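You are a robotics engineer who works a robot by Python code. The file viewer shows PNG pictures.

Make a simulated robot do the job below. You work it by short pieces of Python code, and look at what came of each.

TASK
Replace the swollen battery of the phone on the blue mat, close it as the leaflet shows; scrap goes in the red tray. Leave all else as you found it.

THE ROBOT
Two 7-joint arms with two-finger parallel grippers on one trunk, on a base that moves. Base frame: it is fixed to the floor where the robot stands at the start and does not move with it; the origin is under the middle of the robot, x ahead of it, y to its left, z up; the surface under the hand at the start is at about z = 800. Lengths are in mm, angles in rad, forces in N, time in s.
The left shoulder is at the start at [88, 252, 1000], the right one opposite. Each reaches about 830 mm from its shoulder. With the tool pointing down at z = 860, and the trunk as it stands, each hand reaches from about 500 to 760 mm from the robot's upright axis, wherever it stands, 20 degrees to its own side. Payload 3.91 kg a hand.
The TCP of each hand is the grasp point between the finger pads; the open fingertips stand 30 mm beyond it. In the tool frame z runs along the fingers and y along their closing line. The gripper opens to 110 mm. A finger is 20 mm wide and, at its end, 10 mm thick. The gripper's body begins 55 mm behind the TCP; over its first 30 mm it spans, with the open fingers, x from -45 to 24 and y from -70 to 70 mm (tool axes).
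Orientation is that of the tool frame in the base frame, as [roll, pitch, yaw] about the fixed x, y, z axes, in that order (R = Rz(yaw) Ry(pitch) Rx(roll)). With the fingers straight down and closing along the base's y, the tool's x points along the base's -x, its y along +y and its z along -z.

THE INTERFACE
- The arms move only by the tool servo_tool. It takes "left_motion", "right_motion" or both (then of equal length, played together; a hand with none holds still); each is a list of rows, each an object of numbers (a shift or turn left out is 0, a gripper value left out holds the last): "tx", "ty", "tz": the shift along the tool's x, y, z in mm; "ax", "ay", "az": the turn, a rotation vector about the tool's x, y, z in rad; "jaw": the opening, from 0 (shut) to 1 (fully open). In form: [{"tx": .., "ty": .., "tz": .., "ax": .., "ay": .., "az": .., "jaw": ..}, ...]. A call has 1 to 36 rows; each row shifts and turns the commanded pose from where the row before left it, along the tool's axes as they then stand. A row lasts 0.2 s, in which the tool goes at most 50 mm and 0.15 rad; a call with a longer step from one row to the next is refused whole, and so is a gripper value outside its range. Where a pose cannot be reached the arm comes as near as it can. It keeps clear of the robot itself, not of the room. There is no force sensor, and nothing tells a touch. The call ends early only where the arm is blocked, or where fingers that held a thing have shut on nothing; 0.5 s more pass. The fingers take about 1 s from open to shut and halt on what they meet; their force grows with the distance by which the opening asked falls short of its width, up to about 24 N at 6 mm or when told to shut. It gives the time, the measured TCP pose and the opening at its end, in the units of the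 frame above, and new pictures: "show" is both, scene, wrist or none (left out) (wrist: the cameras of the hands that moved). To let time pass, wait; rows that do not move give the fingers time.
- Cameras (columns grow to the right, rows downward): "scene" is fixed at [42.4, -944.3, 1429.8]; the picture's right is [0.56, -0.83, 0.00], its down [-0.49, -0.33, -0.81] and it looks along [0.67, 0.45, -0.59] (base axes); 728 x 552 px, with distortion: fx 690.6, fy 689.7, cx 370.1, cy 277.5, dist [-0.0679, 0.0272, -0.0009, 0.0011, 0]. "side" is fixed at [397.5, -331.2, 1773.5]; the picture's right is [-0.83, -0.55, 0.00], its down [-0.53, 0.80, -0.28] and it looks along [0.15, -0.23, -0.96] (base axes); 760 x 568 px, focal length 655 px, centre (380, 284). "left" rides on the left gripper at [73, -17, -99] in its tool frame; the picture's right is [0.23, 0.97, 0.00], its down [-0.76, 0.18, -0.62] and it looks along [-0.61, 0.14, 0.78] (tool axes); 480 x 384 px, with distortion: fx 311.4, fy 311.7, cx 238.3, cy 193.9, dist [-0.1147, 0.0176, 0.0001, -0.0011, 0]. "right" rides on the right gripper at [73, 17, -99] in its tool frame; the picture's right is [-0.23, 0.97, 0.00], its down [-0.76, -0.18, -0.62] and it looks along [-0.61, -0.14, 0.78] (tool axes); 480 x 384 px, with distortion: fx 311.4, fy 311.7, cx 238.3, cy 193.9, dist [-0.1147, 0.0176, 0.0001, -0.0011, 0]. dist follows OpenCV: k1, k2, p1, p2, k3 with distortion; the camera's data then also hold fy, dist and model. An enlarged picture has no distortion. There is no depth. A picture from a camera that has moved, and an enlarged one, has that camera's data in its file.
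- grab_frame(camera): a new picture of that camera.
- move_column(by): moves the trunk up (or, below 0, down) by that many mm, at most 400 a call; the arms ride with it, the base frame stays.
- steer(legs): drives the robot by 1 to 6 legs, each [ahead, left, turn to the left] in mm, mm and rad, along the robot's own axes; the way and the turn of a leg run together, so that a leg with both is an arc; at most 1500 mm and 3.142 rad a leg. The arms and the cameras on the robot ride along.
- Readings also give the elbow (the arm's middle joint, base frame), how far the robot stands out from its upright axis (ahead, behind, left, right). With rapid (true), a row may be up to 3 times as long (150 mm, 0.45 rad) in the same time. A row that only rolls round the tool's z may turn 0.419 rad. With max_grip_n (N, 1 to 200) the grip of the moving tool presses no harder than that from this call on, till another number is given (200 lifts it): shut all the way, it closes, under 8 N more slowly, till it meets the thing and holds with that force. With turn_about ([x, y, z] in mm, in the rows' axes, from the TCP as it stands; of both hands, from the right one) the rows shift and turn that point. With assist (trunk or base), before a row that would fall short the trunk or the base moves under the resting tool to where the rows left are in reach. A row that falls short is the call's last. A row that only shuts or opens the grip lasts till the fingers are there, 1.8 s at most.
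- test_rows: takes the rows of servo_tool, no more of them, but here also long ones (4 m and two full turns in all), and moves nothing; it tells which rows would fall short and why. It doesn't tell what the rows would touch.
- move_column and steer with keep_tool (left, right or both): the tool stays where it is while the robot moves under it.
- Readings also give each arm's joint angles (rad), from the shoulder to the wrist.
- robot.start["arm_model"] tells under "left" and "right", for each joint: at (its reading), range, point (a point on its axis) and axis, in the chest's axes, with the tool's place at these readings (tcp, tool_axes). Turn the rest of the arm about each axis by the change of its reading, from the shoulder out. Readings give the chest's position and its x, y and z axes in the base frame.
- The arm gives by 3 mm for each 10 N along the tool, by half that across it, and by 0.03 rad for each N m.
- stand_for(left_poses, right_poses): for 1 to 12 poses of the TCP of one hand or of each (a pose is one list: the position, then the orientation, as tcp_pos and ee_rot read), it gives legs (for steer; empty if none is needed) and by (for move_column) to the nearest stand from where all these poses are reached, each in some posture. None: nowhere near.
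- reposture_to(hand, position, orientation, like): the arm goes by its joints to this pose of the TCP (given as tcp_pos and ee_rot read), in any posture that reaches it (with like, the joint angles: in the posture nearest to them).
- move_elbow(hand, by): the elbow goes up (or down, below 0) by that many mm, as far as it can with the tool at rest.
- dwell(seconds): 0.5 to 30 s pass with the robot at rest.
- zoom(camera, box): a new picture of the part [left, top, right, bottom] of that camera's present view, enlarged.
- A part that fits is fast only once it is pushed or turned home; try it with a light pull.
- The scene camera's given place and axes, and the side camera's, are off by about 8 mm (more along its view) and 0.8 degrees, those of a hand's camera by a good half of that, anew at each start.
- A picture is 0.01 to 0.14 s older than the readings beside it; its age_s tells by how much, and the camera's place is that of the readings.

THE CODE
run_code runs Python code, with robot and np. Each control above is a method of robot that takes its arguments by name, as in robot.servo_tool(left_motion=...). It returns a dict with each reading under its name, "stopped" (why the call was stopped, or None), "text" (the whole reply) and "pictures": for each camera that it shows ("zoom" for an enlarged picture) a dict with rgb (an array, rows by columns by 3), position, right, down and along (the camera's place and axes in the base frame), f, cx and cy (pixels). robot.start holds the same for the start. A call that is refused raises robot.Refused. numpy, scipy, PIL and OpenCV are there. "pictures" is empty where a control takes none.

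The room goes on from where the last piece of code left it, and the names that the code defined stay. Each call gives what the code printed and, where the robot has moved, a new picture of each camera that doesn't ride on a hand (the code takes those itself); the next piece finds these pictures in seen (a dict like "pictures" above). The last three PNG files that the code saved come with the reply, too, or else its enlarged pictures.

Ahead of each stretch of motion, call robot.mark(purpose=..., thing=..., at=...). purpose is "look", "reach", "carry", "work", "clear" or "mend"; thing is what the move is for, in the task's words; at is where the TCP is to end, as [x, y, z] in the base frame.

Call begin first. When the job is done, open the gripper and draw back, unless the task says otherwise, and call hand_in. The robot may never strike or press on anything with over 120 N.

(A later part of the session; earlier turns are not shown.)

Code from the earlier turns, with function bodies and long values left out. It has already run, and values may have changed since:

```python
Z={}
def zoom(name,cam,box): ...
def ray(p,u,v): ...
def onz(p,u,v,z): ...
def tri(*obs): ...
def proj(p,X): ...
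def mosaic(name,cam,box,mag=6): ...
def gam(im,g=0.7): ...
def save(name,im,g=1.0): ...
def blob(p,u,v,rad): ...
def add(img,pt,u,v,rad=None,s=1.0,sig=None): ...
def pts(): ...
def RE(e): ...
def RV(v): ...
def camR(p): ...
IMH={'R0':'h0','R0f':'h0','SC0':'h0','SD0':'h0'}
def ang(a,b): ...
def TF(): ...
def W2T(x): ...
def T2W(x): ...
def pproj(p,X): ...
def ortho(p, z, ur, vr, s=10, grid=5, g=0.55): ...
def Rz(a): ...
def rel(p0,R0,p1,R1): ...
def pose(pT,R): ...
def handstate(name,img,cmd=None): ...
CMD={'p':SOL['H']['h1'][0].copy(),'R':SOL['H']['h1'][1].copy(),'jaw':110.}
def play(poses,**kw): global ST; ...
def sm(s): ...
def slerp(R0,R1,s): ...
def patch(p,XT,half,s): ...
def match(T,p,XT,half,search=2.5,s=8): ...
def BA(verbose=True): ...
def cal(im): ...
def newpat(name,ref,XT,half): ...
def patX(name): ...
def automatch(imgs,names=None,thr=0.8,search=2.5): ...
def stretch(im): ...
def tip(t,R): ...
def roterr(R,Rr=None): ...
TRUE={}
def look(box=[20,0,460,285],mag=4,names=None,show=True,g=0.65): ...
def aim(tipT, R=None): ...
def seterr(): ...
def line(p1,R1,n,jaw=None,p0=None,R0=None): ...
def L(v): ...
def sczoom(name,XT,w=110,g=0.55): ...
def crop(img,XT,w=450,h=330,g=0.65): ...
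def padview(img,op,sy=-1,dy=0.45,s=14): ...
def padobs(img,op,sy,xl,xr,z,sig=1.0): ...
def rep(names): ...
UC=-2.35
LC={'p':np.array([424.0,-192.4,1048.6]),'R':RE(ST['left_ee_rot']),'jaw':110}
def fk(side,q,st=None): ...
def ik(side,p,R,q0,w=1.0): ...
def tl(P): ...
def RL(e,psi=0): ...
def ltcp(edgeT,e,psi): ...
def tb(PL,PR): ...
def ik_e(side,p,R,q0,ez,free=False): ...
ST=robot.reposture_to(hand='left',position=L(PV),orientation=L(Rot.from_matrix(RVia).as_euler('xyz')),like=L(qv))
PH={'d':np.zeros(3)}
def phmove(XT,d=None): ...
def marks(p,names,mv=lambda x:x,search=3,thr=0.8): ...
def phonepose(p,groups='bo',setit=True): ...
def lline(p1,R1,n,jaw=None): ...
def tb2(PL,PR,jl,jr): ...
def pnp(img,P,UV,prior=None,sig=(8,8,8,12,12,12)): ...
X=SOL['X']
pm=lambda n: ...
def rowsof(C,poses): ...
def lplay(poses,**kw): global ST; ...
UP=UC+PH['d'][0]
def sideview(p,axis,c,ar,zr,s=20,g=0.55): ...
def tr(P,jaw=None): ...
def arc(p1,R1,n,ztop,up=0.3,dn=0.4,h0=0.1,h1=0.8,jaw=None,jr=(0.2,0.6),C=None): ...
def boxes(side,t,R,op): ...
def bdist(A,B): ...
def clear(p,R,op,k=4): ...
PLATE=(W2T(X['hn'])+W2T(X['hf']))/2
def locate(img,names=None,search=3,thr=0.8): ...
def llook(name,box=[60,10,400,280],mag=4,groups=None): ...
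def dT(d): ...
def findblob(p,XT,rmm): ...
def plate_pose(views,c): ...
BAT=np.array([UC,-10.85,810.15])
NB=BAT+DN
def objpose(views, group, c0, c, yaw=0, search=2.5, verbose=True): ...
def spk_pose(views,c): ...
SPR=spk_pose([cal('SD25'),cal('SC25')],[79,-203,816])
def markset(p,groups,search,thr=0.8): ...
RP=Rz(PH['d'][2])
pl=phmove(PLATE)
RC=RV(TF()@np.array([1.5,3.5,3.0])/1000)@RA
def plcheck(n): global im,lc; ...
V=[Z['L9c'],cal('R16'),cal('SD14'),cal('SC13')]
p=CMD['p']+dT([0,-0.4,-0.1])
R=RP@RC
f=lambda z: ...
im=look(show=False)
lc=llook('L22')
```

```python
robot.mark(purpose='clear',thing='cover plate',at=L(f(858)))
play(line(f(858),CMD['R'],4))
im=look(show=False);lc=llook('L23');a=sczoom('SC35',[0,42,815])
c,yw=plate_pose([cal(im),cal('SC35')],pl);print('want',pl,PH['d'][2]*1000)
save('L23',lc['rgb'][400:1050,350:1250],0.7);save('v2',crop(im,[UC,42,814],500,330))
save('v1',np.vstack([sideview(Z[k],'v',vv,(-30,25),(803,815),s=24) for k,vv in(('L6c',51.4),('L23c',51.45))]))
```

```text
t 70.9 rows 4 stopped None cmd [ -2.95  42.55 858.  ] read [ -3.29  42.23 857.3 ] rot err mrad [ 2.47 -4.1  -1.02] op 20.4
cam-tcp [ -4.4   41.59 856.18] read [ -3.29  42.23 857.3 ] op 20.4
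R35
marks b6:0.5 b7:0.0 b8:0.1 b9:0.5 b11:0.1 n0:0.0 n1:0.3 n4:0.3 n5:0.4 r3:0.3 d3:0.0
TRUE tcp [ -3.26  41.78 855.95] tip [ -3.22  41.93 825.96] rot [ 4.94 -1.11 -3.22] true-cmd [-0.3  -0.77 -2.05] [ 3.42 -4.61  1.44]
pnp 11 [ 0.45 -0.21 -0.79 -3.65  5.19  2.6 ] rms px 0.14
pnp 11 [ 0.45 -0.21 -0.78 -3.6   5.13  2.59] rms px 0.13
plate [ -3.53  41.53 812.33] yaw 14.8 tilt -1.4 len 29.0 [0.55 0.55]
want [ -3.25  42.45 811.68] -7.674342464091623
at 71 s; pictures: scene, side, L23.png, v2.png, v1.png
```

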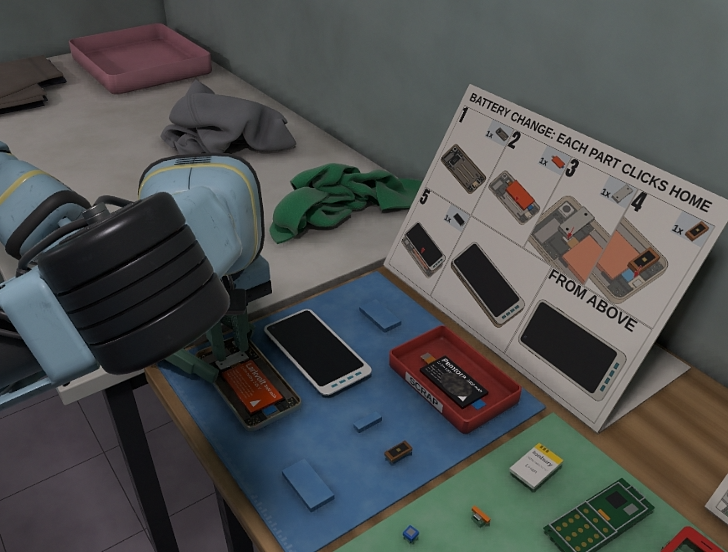

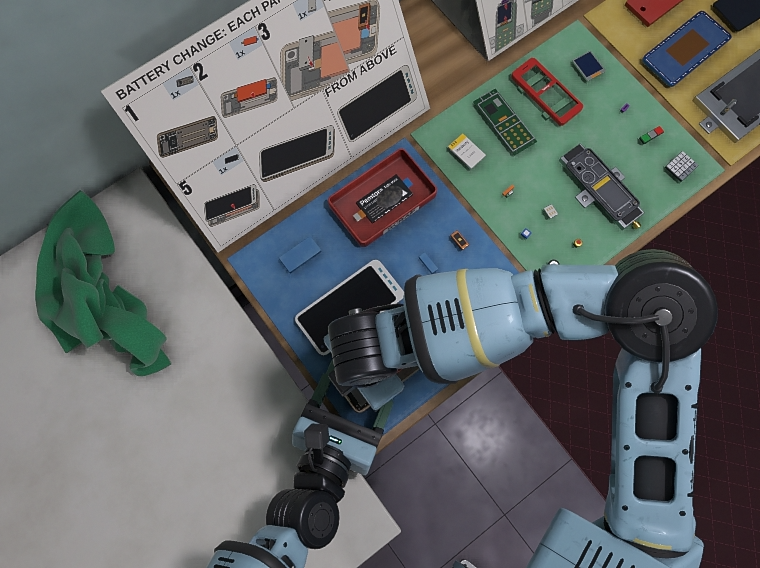

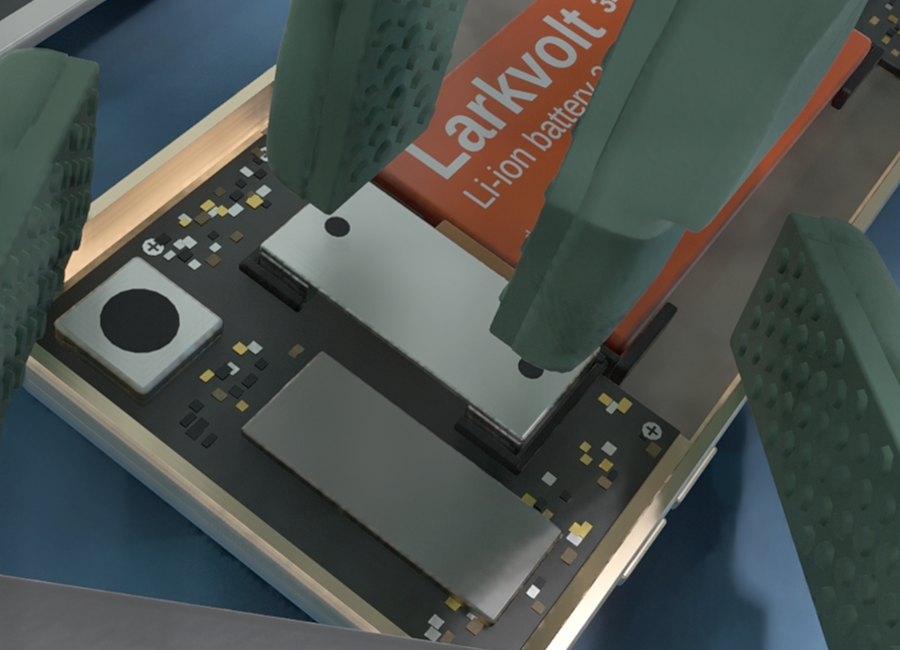

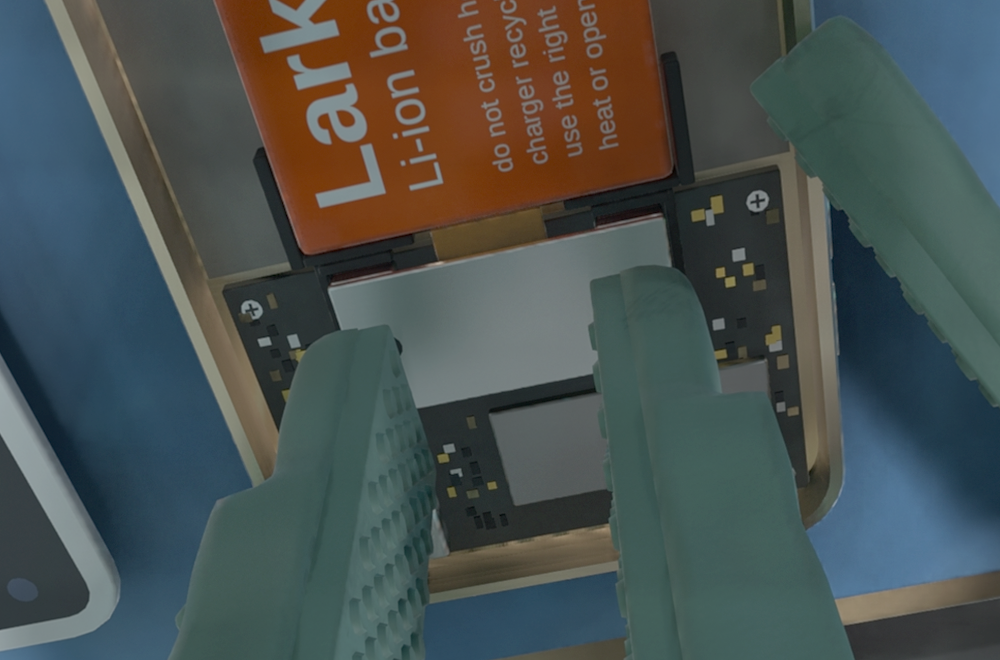

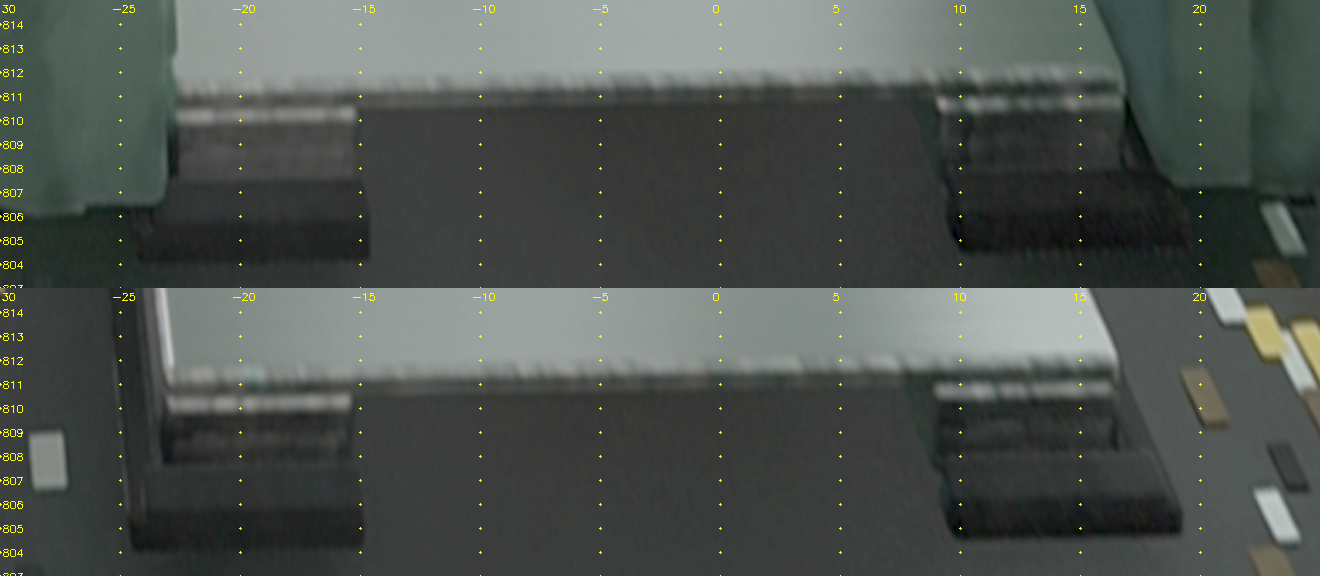

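```python
tg=T2W([SPR[0]+0.3,SPR[1]+0.2,845.8])
robot.mark(purpose='reach',thing='speaker on its rest',at=L(tg))
P=arc(tg,RC,13,870,up=0.25,dn=0.42,h0=0.0,h1=0.82,jaw=(20,37),jr=(0.3,0.6))
print([clear(q[0],q[1],21,1)[0][0] for q in P[:5]])
play(P)
im=look(show=False)
mosaic('SD36','side',[318,290,460,420],6);IMH['SD36']='h36';phonepose(cal('SD36'),'b')
lc=llook('L24');plate_pose([lc,cal('SD36')],pl);print('plate home',phmove(PLATE))
a=sczoom('SC36',[79,-203,815])
t,R=TRUE['p'],TRUE['R']
g_=W2T(onz(cal(im),*findblob(cal(im),SPR,2.2),SPR[2]));print('gold seen',g_,'known',SPR)
save('v1',crop(im,SPR));save('v2',np.hstack([padview('SC36',ST['right_opening'],dy=0.64),padview(im,ST['right_opening'],dy=0.64),padview('SC26',46.9,dy=0.64),padview('R26',46.9,dy=0.64)]));save('v3',a)
```

```text
[13.2, 14.5, 25.5, 52.3, 86.1]
t 73.9 rows 13 stopped None cmd [  78.93 -202.8   845.8 ] read [  77.87 -200.61  845.8 ] rot err mrad [-3.5  -0.91 -4.69] op 35.4
cam-tcp [  77.88 -202.77  844.82] read [  77.87 -200.61  845.8 ] op 35.4
R36
no marks
phone 12 du,dv [-1.4  -0.31] yaw mrad -8.1 rms 0.02
pnp 22 [ 0.48 -0.14 -0.97 -4.62  5.16  2.95] rms px 0.28
pnp 23 [ 0.39 -0.11 -0.96 -4.68  4.67  3.29] rms px 0.25
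plate [ -3.35  42.52 811.74] yaw -12.2 tilt -0.6 len 30.05 [0. 0.]
plate home [ -3.32  42.51 811.68]
gold seen [  78.52 -202.22  816.86] known [  78.63 -203.    816.86]
at 74 s; pictures: scene, side, v1.png, v2.png, v3.png
```

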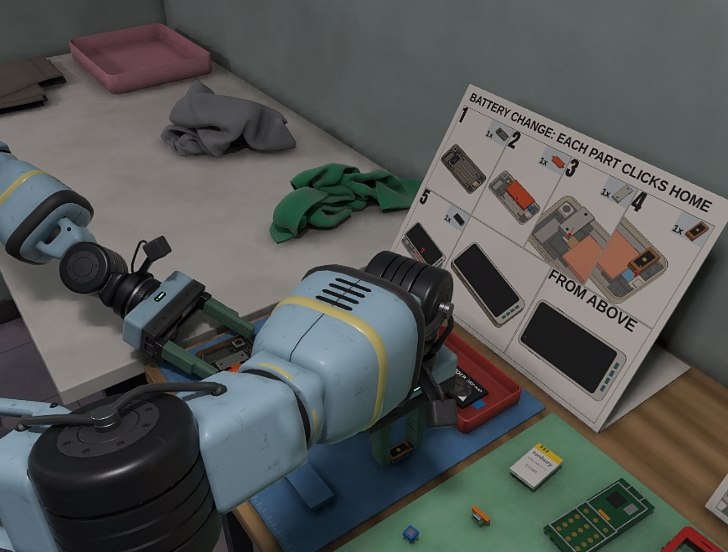

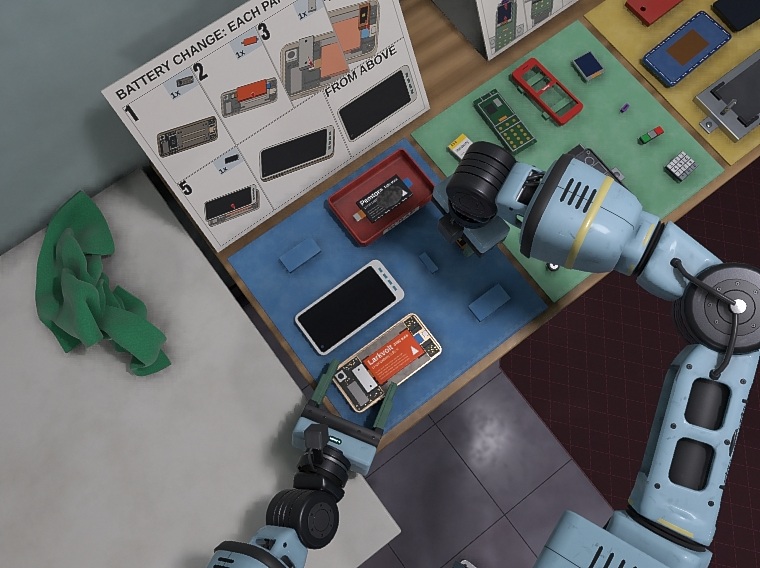

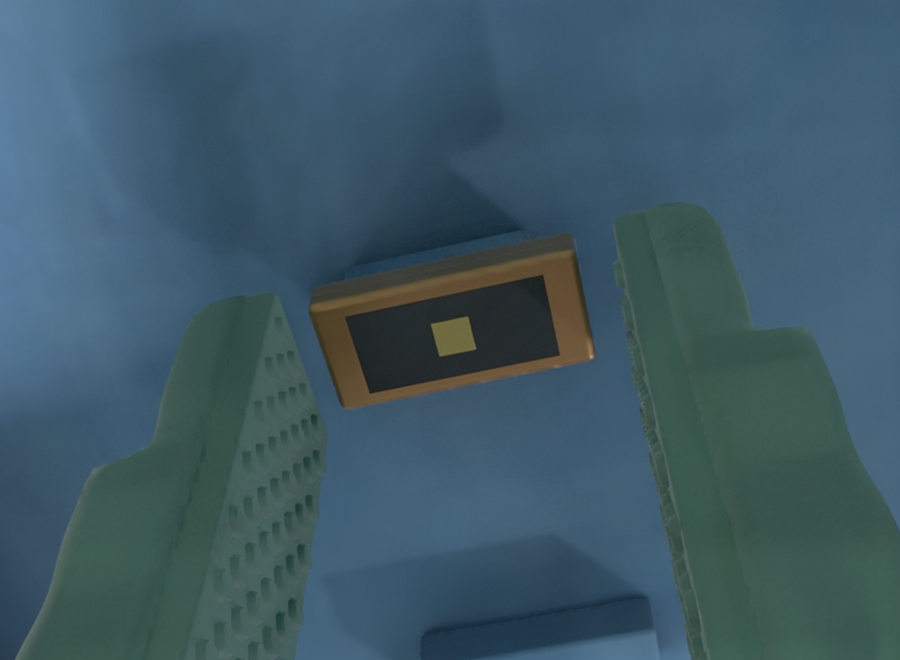

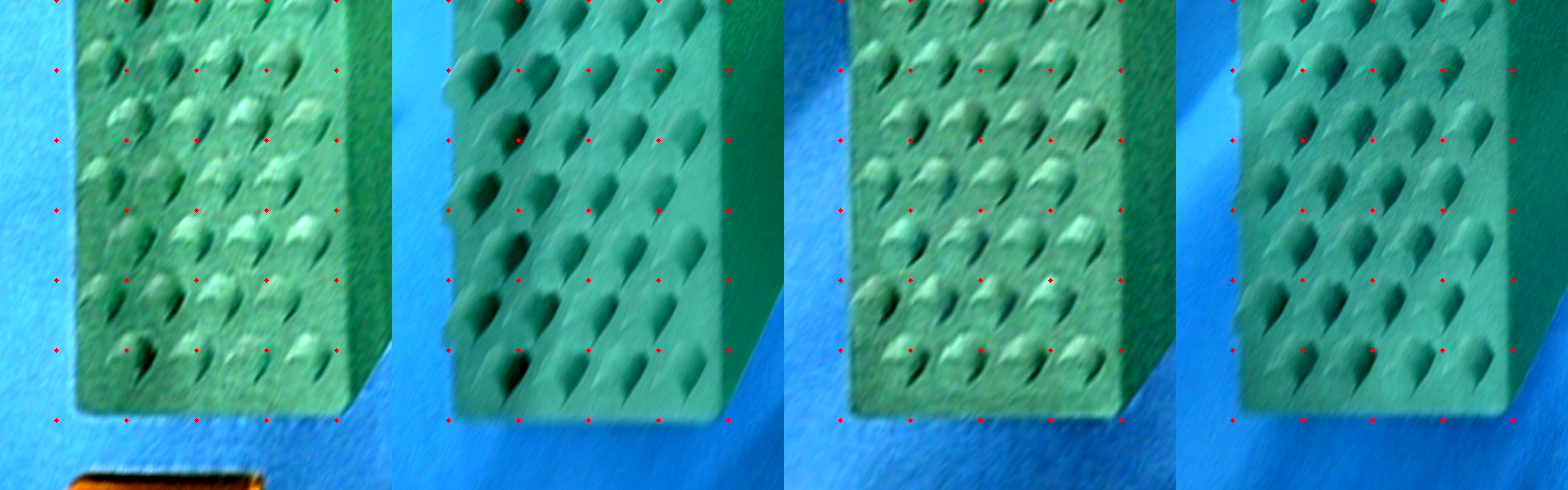

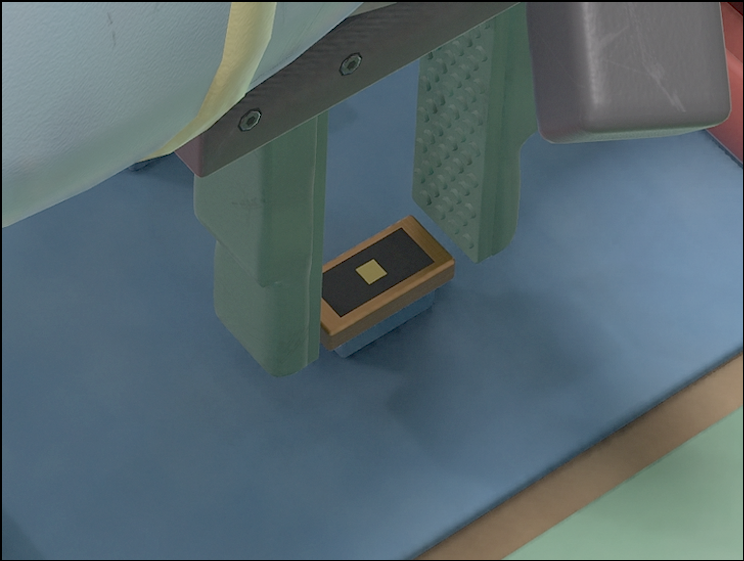

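```python
p=CMD['p']+dT([0.3,-0.4,0.15])
play([(p,CMD['R'],None),(p,CMD['R'],0)],max_grip_n=20)
SPK=W2T(X['gold']);sp=phmove(SPK);RP=Rz(PH['d'][2]);print(sp)
if ST['right_opening']>27.5:
    robot.mark(purpose='carry',thing='speaker, back over the battery tab',at=L(T2W([sp[0],sp[1],840.5])))
    play(arc(T2W([sp[0]+0.3,sp[1]+0.2,848.3]),RP@RC,13,862,up=0.28,dn=0.36,h0=0.08,h1=0.8))
    im=look(show=False);lc=llook('L25');a=sczoom('SC37',[0,-60,815])
    c=spk_pose([cal(im),lc,cal('SC37')],W2T(tip(TRUE['p'],TRUE['R']))+[0,-0.2,1.5]);print('want',sp)
    save('v1',crop(im,[UC,-60,814]));save('L25',lc['rgb'][0:600,800:1450],0.7);save('v2',a)
```

```text
t 74.8 rows 2 stopped None cmd [  79.23 -203.2   845.95] read [  77.97 -202.7   846.  ] rot err mrad [-2.5  -2.91 -4.69] op 29.2
[ -4.35 -63.2  811.96]
t 77.9 rows 13 stopped None cmd [ -4.05 -63.   848.3 ] read [ -5.19 -61.99 847.8 ] rot err mrad [ 0.49 -0.91  2.38] op 29.2
cam-tcp [ -4.31 -62.47 847.76] read [ -5.19 -61.99 847.8 ] op 29.2
R37
marks n1:0.3 n2:0.2 n3:0.5 n7:5.2 n8:0.1 r4:0.3 d0:0.4 dt1:0.2 dt2:0.1
TRUE tcp [ -4.98 -62.95 847.21] tip [ -5.07 -62.88 817.21] rot [ 2.46  2.96 -2.84] true-cmd [-0.93  0.05 -1.09] [ 0.95 -0.54  2.23]
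pnp 22 [ 0.45 -0.02 -0.86 -4.93  4.75  1.83] rms px 0.27
pnp 22 [ 0.49 -0.04 -0.85 -4.84  4.94  1.7 ] rms px 0.25
speaker [ -4.97 -62.39 818.53] [0.04 0.02 0.05]
want [ -4.35 -63.2  811.96]
at 78 s; pictures: scene, side, v1.png, L25.png, v2.png
```

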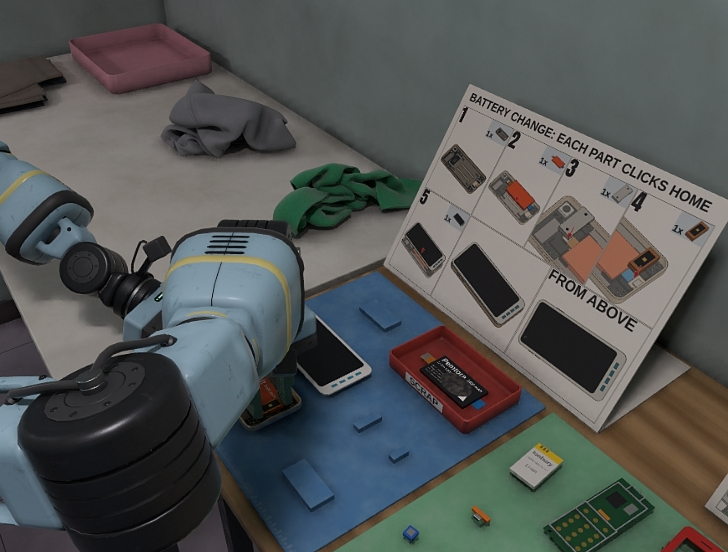

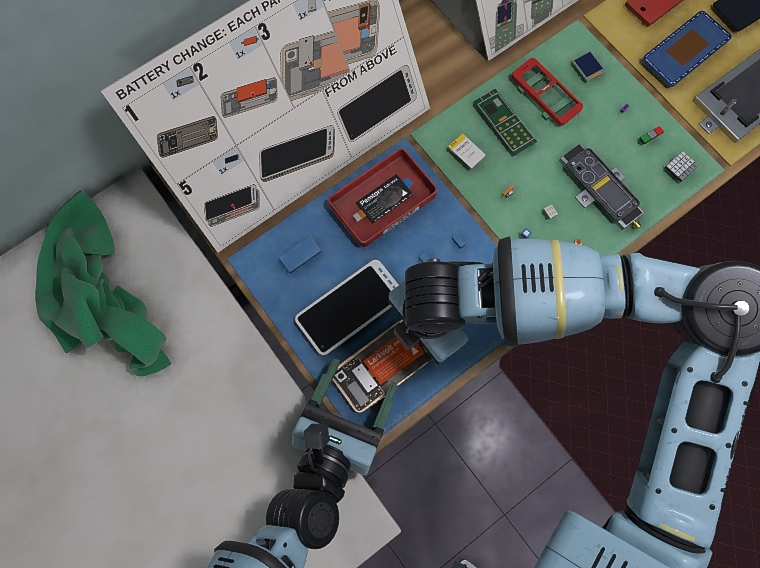

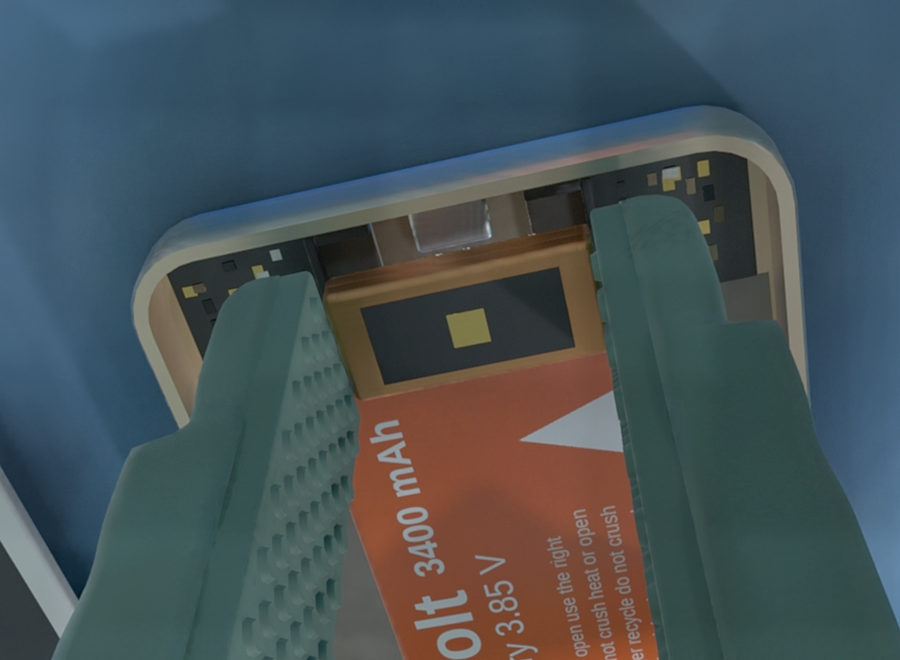

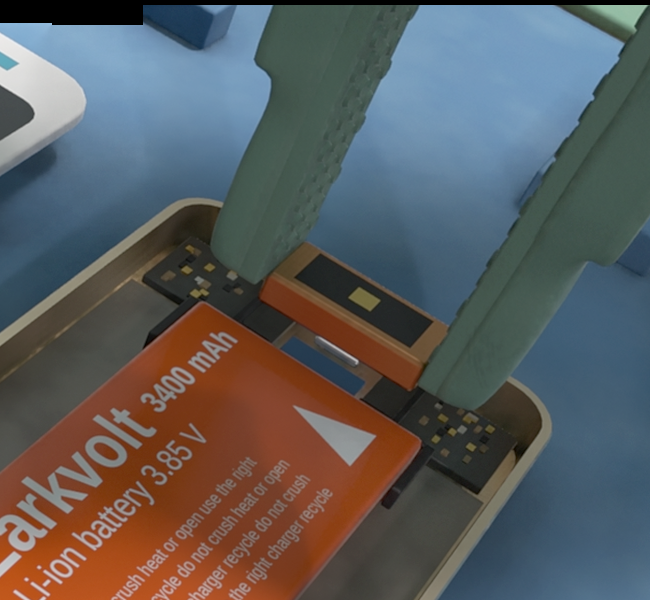

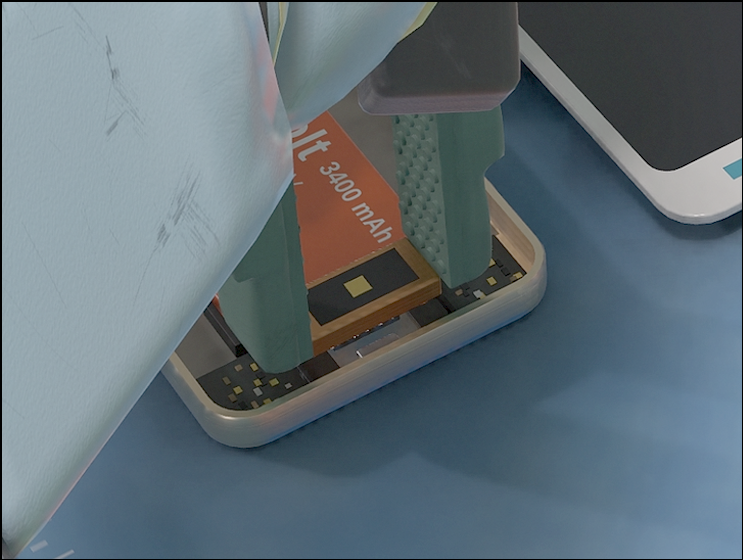

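```python
def spcheck(n):
    global im,lc
    im=look(show=False);lc=llook('L'+n);a=sczoom('SC'+n,[0,-60,815])
    c=spk_pose([cal(im),lc,cal('SC'+n)],W2T(tip(TRUE['p'],TRUE['R']))+[0,0.4,1.4]);print('want',sp)
    save('v1',np.hstack([crop(im,[UC,-60,814],450,275)[:550],a[:550]]));return c
play(line(CMD['p']+dT([0.45,-0.55,-3.7]),Rz(-0.004)@CMD['R'],3))
c=spcheck('38')
```

```text
t 78.8 rows 3 stopped None cmd [ -3.6  -63.55 844.6 ] read [ -3.84 -63.42 842.9 ] rot err mrad [ 1.5   0.08 -2.61] op 29.2
cam-tcp [ -3.83 -64.74 843.67] read [ -3.84 -63.42 842.9 ] op 29.2
R38
marks n1:0.4 n2:0.1 n3:0.3 n8:0.2 r4:0.2 d0:0.1 dt1:0.1 dt2:0.1
TRUE tcp [ -3.33 -64.39 843.93] tip [ -3.42 -64.32 813.93] rot [  2.38   3.09 -11.06] true-cmd [ 0.27 -0.84 -0.67] [ 0.85 -0.4  -1.99]
pnp 21 [ 0.46 -0.01 -0.87 -5.02  4.87  1.93] rms px 0.29
pnp 23 [ 0.53 -0.04 -0.91 -5.07  5.17  1.63] rms px 0.29
speaker [ -3.38 -63.75 815.26] [0.06 0.02 0.06]
want [ -4.35 -63.2  811.96]
at 79 s; pictures: scene, side, v1.png
```

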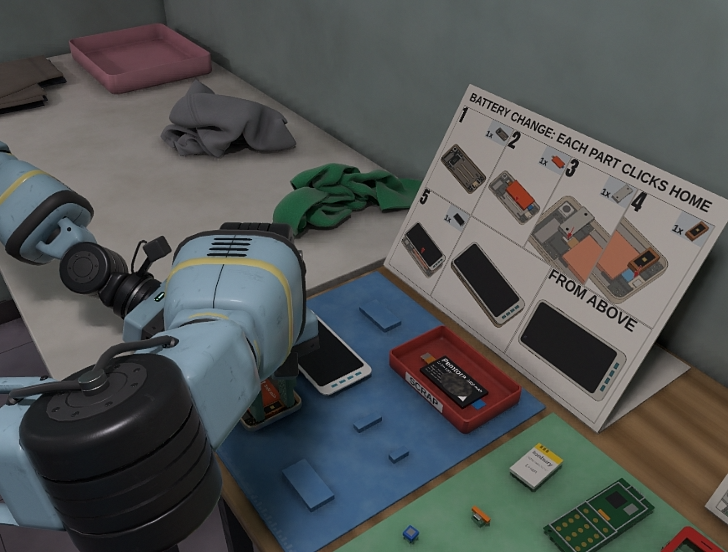

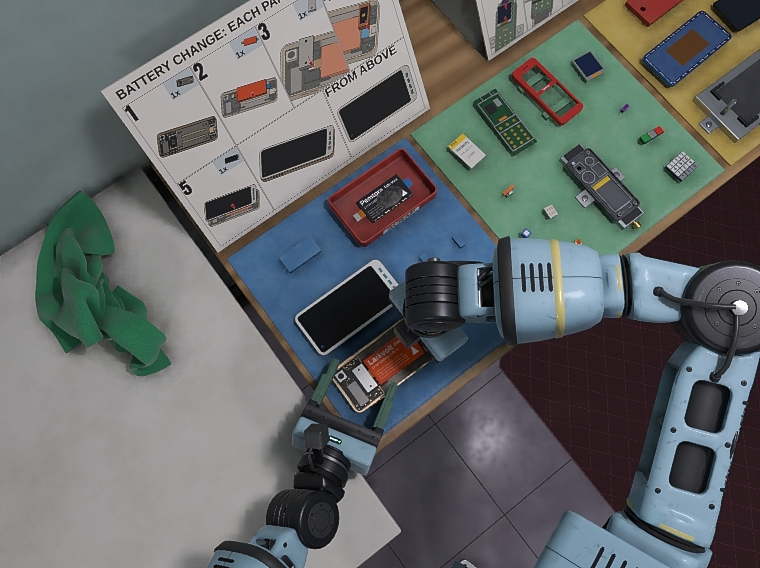

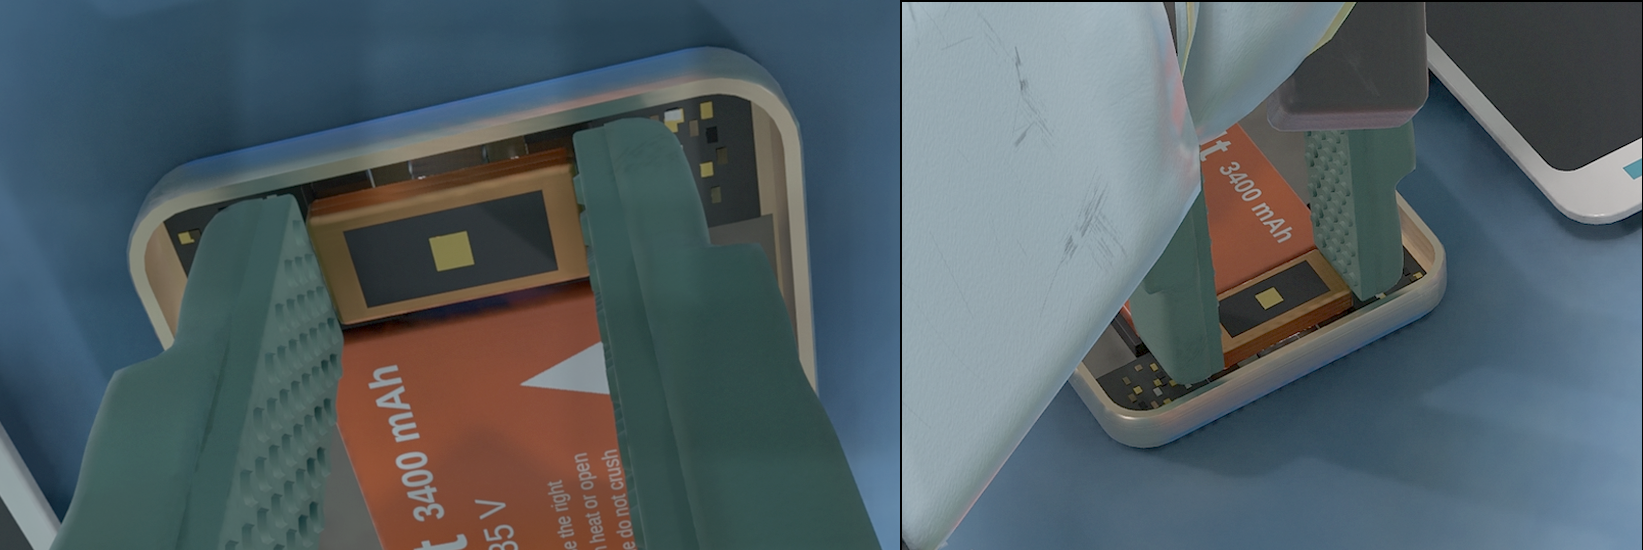

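```python
p0=CMD['p']
play([(p0+dT([-0.6,0.45,-z]),CMD['R'],None) for z in(0.3,1.0)])
c=spcheck('39')
```

```text
t 79.8 rows 2 stopped None cmd [ -4.2 -63.1 843.6] read [ -5.44 -62.5  842.1 ] rot err mrad [ 1.47 -1.92 -2.62] op 29.2
cam-tcp [ -4.61 -65.44 843.08] read [ -5.44 -62.5  842.1 ] op 29.2
R39
marks n1:0.3 n2:0.1 n3:0.4 n8:0.1 r4:0.2 d0:0.2 dt1:0.1 dt2:0.1
TRUE tcp [ -4.86 -64.36 842.71] tip [ -4.95 -64.32 812.71] rot [  1.21   3.03 -11.6 ] true-cmd [-0.66 -1.26 -0.89] [-0.31 -0.46 -2.52]
pnp 19 [ 0.41 -0.03 -0.86 -4.89  4.39  1.9 ] rms px 0.28
pnp 19 [ 0.49 -0.04 -0.86 -4.84  4.75  1.63] rms px 0.27
speaker [ -4.83 -63.85 813.9 ] [0.1  0.02 0.11]
want [ -4.35 -63.2  811.96]
at 80 s; pictures: scene, side, v1.png
```

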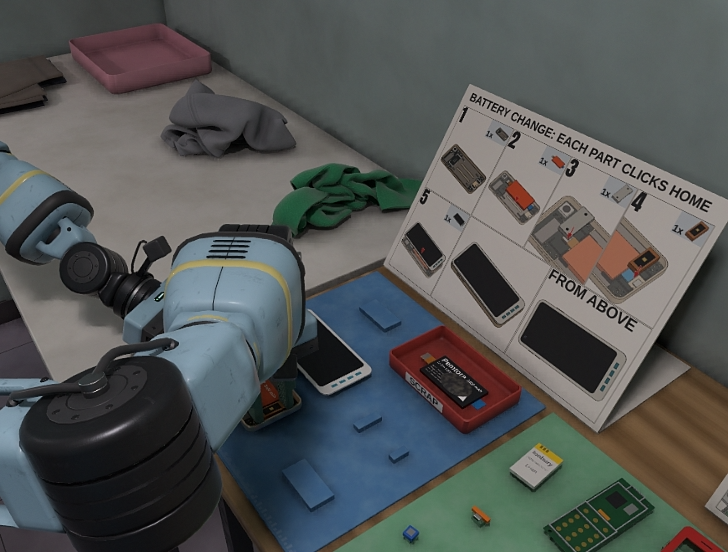

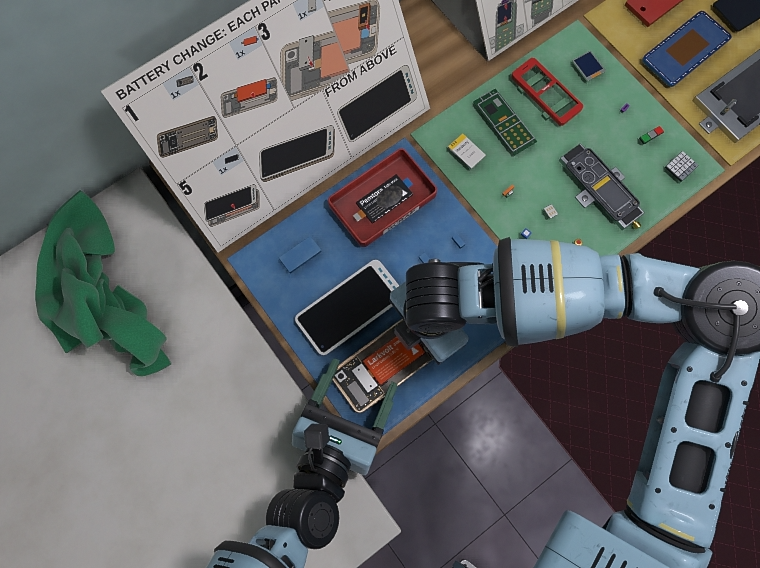

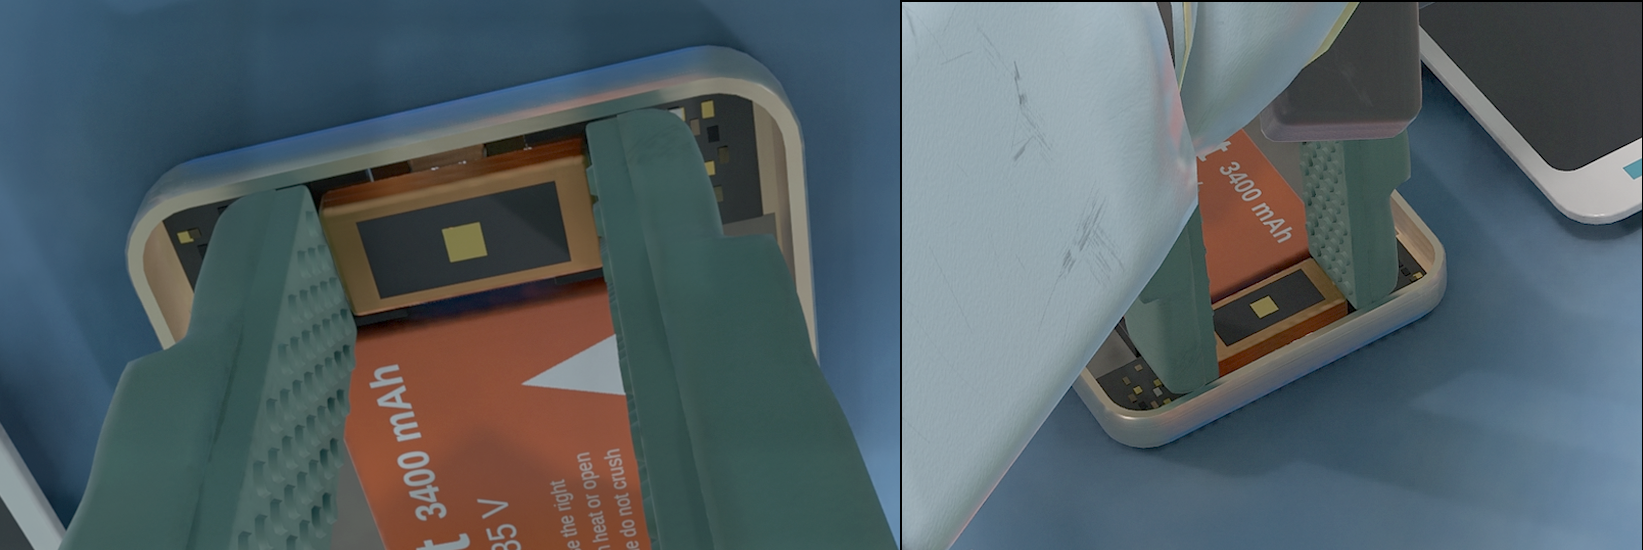

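```python
p0=CMD['p']
play([(p0+dT([0.15,0.6,-z]),CMD['R'],None) for z in(0.0,0.6)])
c=spcheck('40')
```

```text
t 80.3 rows 2 stopped None cmd [ -4.05 -62.5  843.  ] read [ -5.51 -62.   843.6 ] rot err mrad [ 1.5   0.08 -2.61] op 29.2
cam-tcp [ -5.67 -64.12 843.82] read [ -5.51 -62.   843.6 ] op 29.2
R40
marks n1:0.4 n2:0.1 n3:0.3 n8:0.2 r4:0.3 d0:0.1 dt1:0.1 dt2:0.1
TRUE tcp [ -4.61 -63.46 843.08] tip [ -4.71 -63.41 813.08] rot [  1.77   3.28 -10.78] true-cmd [-0.56 -0.96  0.08] [ 0.24 -0.21 -1.71]
pnp 19 [ 0.44 -0.04 -0.87 -4.87  4.86  2.53] rms px 0.27
pnp 19 [ 0.46 -0.05 -0.86 -4.79  4.94  2.41] rms px 0.28
speaker [ -4.65 -62.89 814.33] [0.03 0.05 0.04]
want [ -4.35 -63.2  811.96]
at 80 s; pictures: scene, side, v1.png
```

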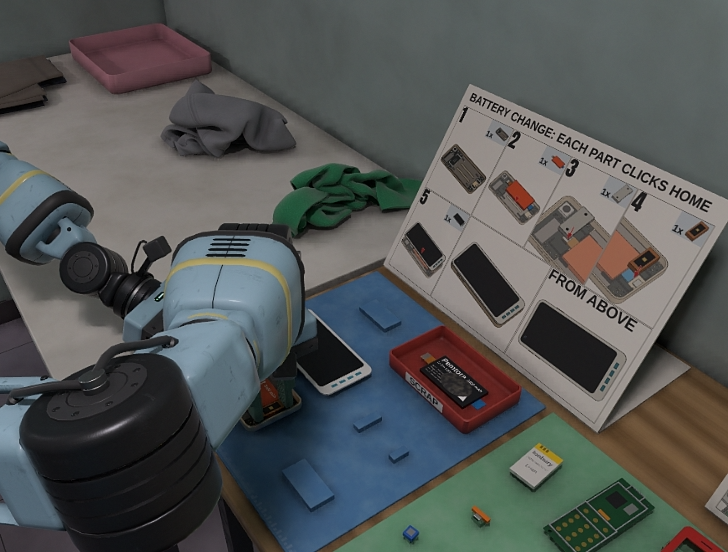

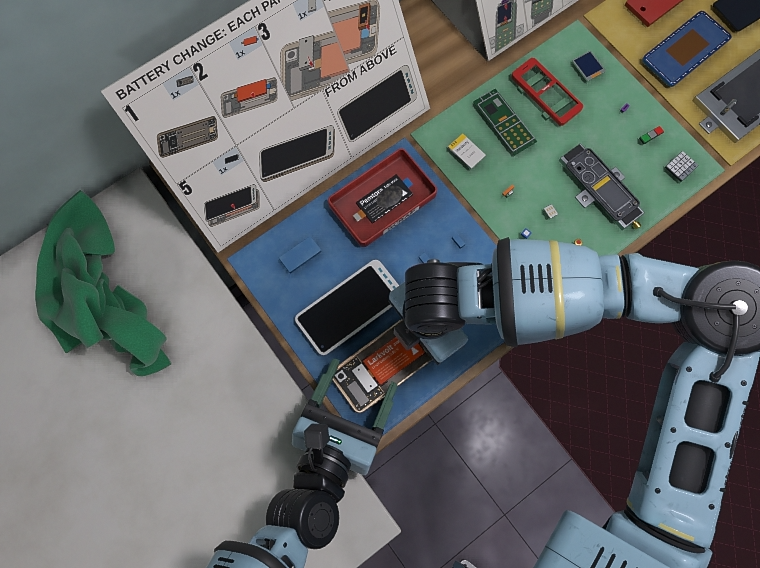

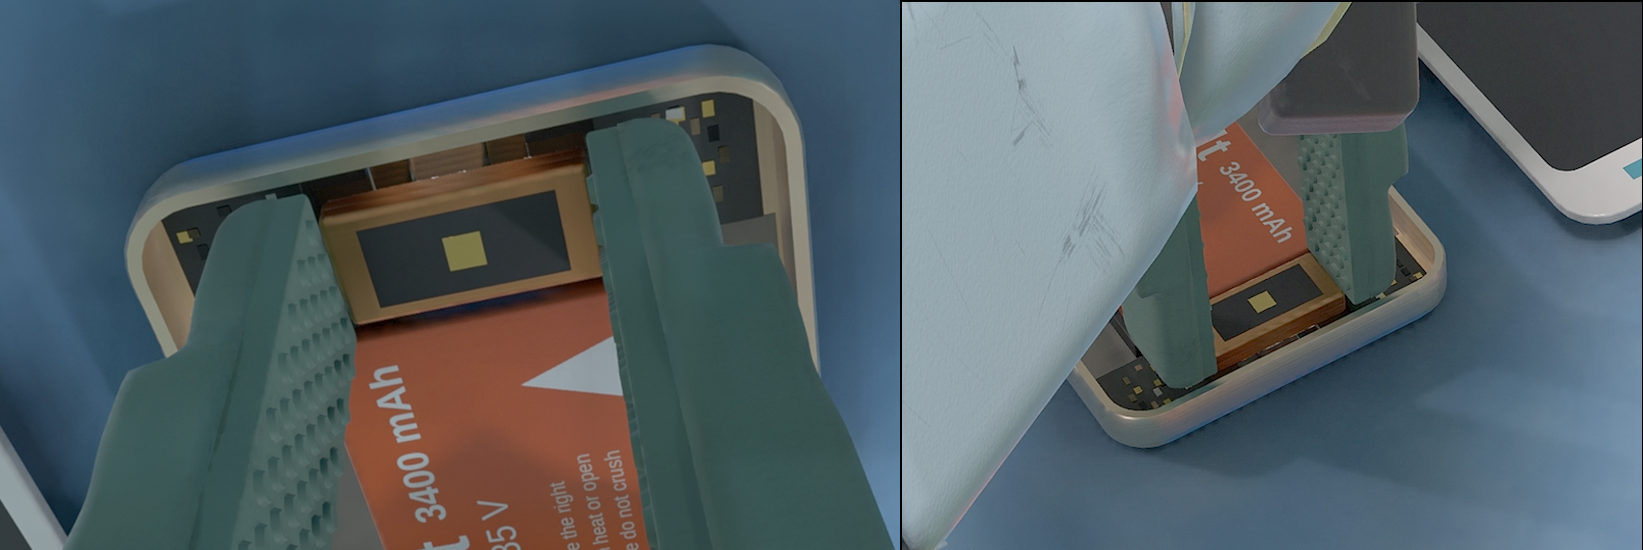

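```python
p0=CMD['p']
play([(p0+dT([0,-0.1,-z]),CMD['R'],None) for z in(0.8,2.0)])
c=spcheck('41')
```

```text
t 81.0 rows 2 stopped None cmd [ -4.05 -62.6  841.  ] read [ -3.48 -64.14 840.9 ] rot err mrad [ 1.47 -1.92 -2.62] op 29.2
cam-tcp [ -4.01 -63.44 840.26] read [ -3.48 -64.14 840.9 ] op 29.2
R41
marks n1:0.4 n2:0.1 n3:0.5 n8:0.1 r4:0.2 d0:0.0 dt1:0.1 dt2:0.1
TRUE tcp [ -4.34 -63.76 840.67] tip [ -4.41 -63.7  810.67] rot [  1.97   2.16 -10.73] true-cmd [-0.3  -1.16 -0.33] [ 0.44 -1.33 -1.66]
pnp 18 [ 0.62 -0.06 -0.91 -4.87  5.43  2.56] rms px 0.39
pnp 18 [ 0.46 -0.03 -0.85 -4.81  4.61  3.12] rms px 0.28
speaker [ -4.33 -63.09 812.08] [0.11 0.07 0.15]
want [ -4.35 -63.2  811.96]
at 81 s; pictures: scene, side, v1.png
```

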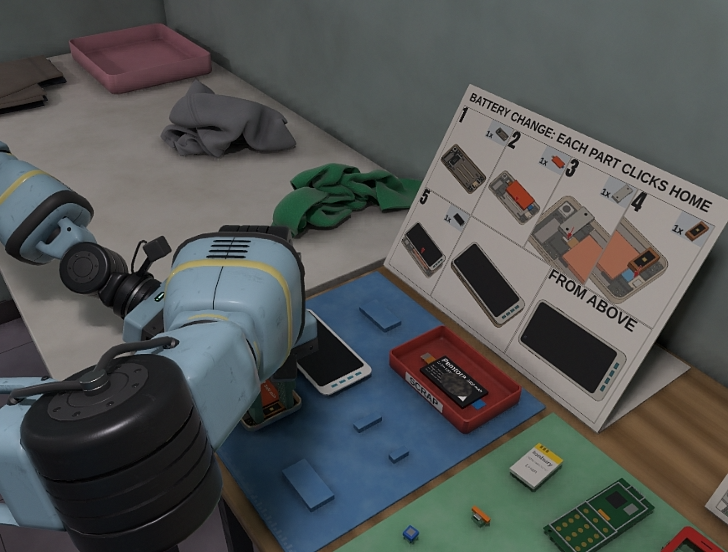

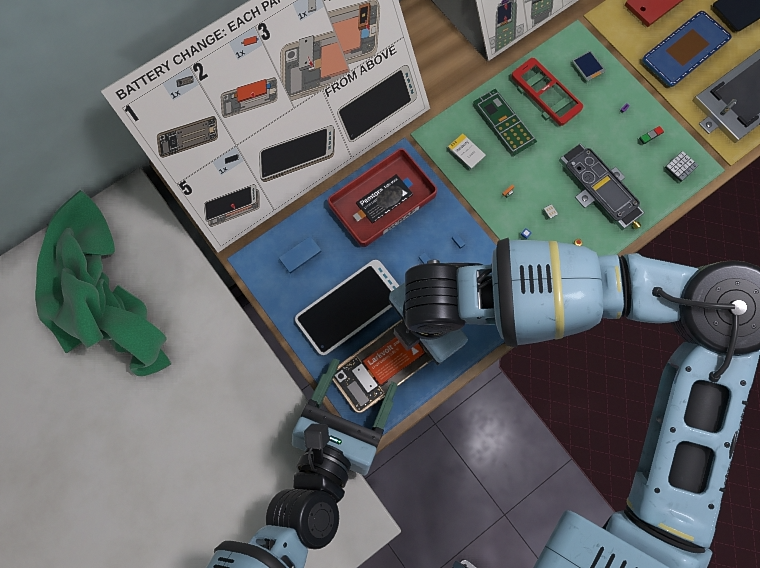

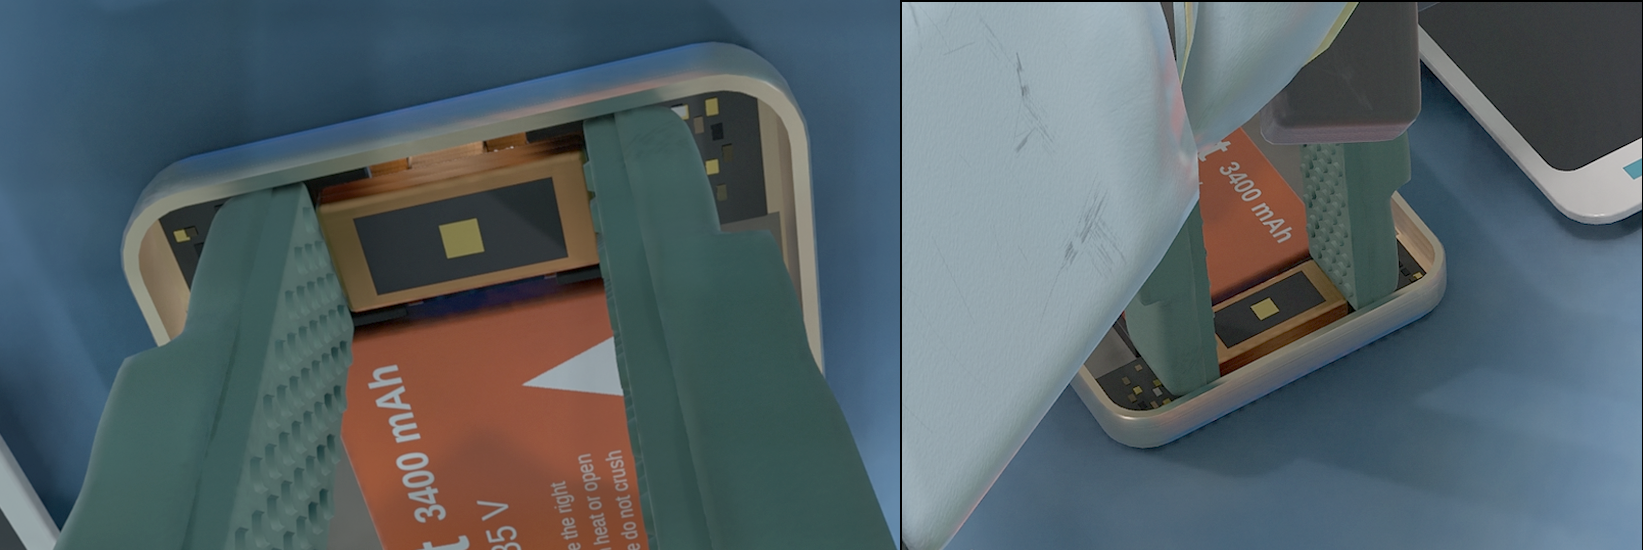

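```python
def bplay(PL,PR,**kw):
    global ST
    ST=robot.servo_tool(left_motion=rowsof(LC,PL),right_motion=rowsof(CMD,PR),**kw)
    LC.update(p=PL[-1][0],R=PL[-1][1]);CMD.update(p=PR[-1][0],R=PR[-1][1])
    print('t',ST['time_s'],'stopped',ST['stopped'],'left',W2T(ST['left_tcp_pos']),W2T(LC['p']),'right',W2T(ST['right_tcp_pos']),W2T(CMD['p']),ST['left_joint angles'],ST['left_elbow'])
e0=np.array([UP,42.5,808.8]);e1=np.array([-42,108,868.])
PL=[]
for i in range(1,9):
    s=i/8;h=sm((s-0.2)/0.8);q=e0+(e1-e0)*np.array([h,h,sm(s)]);ee=20-3*h
    PL.append((ltcp(q,ee,31),RL(ee,31),None))
t_=tl([q[:2] for q in PL]);print(t_)
if 'every row' in t_:
    robot.mark(purpose='work',thing='speaker: press it home',at=L(T2W([sp[0],sp[1]-0.5,840.6])))
    p0=CMD['p']
    bplay(PL,[(p0+dT([0,-0.3*min(z/3.6,1),-z]),CMD['R'],None) for z in(0.8,1.9,3.0,3.6,3.6,3.0,1.8,0.6)])
    c=spcheck('42');save('L42',lc['rgb'],0.7)
```

```text
every row is in reach
t 83.0 stopped None left [-56.22 130.52 886.7 ] [-55.27 130.09 886.33] right [ -3.36 -63.89 840.6 ] [ -4.05 -62.65 840.4 ] [2.513, 0.024, -2.063, 1.789, 2.653, 0.316, 2.405] [410.0, 123.6, 1092.0]
cam-tcp [ -3.96 -63.27 839.94] read [ -3.36 -63.89 840.6 ] op 29.2
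R42
marks n1:0.3 n2:0.0 n3:0.4 n8:0.4 r4:0.1 d0:0.2 dt1:0.1 dt2:0.0
TRUE tcp [ -4.23 -63.62 840.33] tip [ -4.35 -63.61 810.33] rot [  0.29   4.01 -10.16] true-cmd [-0.18 -0.97 -0.07] [-1.23  0.53 -1.08]
pnp 24 [ 0.88  0.11  0.69 -2.75  5.81  1.87] rms px 0.24
pnp 27 [ 0.89  0.11  0.6  -3.    5.93  1.95] rms px 0.26
speaker [ -4.34 -63.16 812.  ] [0.04 0.01 0.04]
want [ -4.35 -63.2  811.96]
at 83 s; pictures: scene, side, v1.png, L42.png
```

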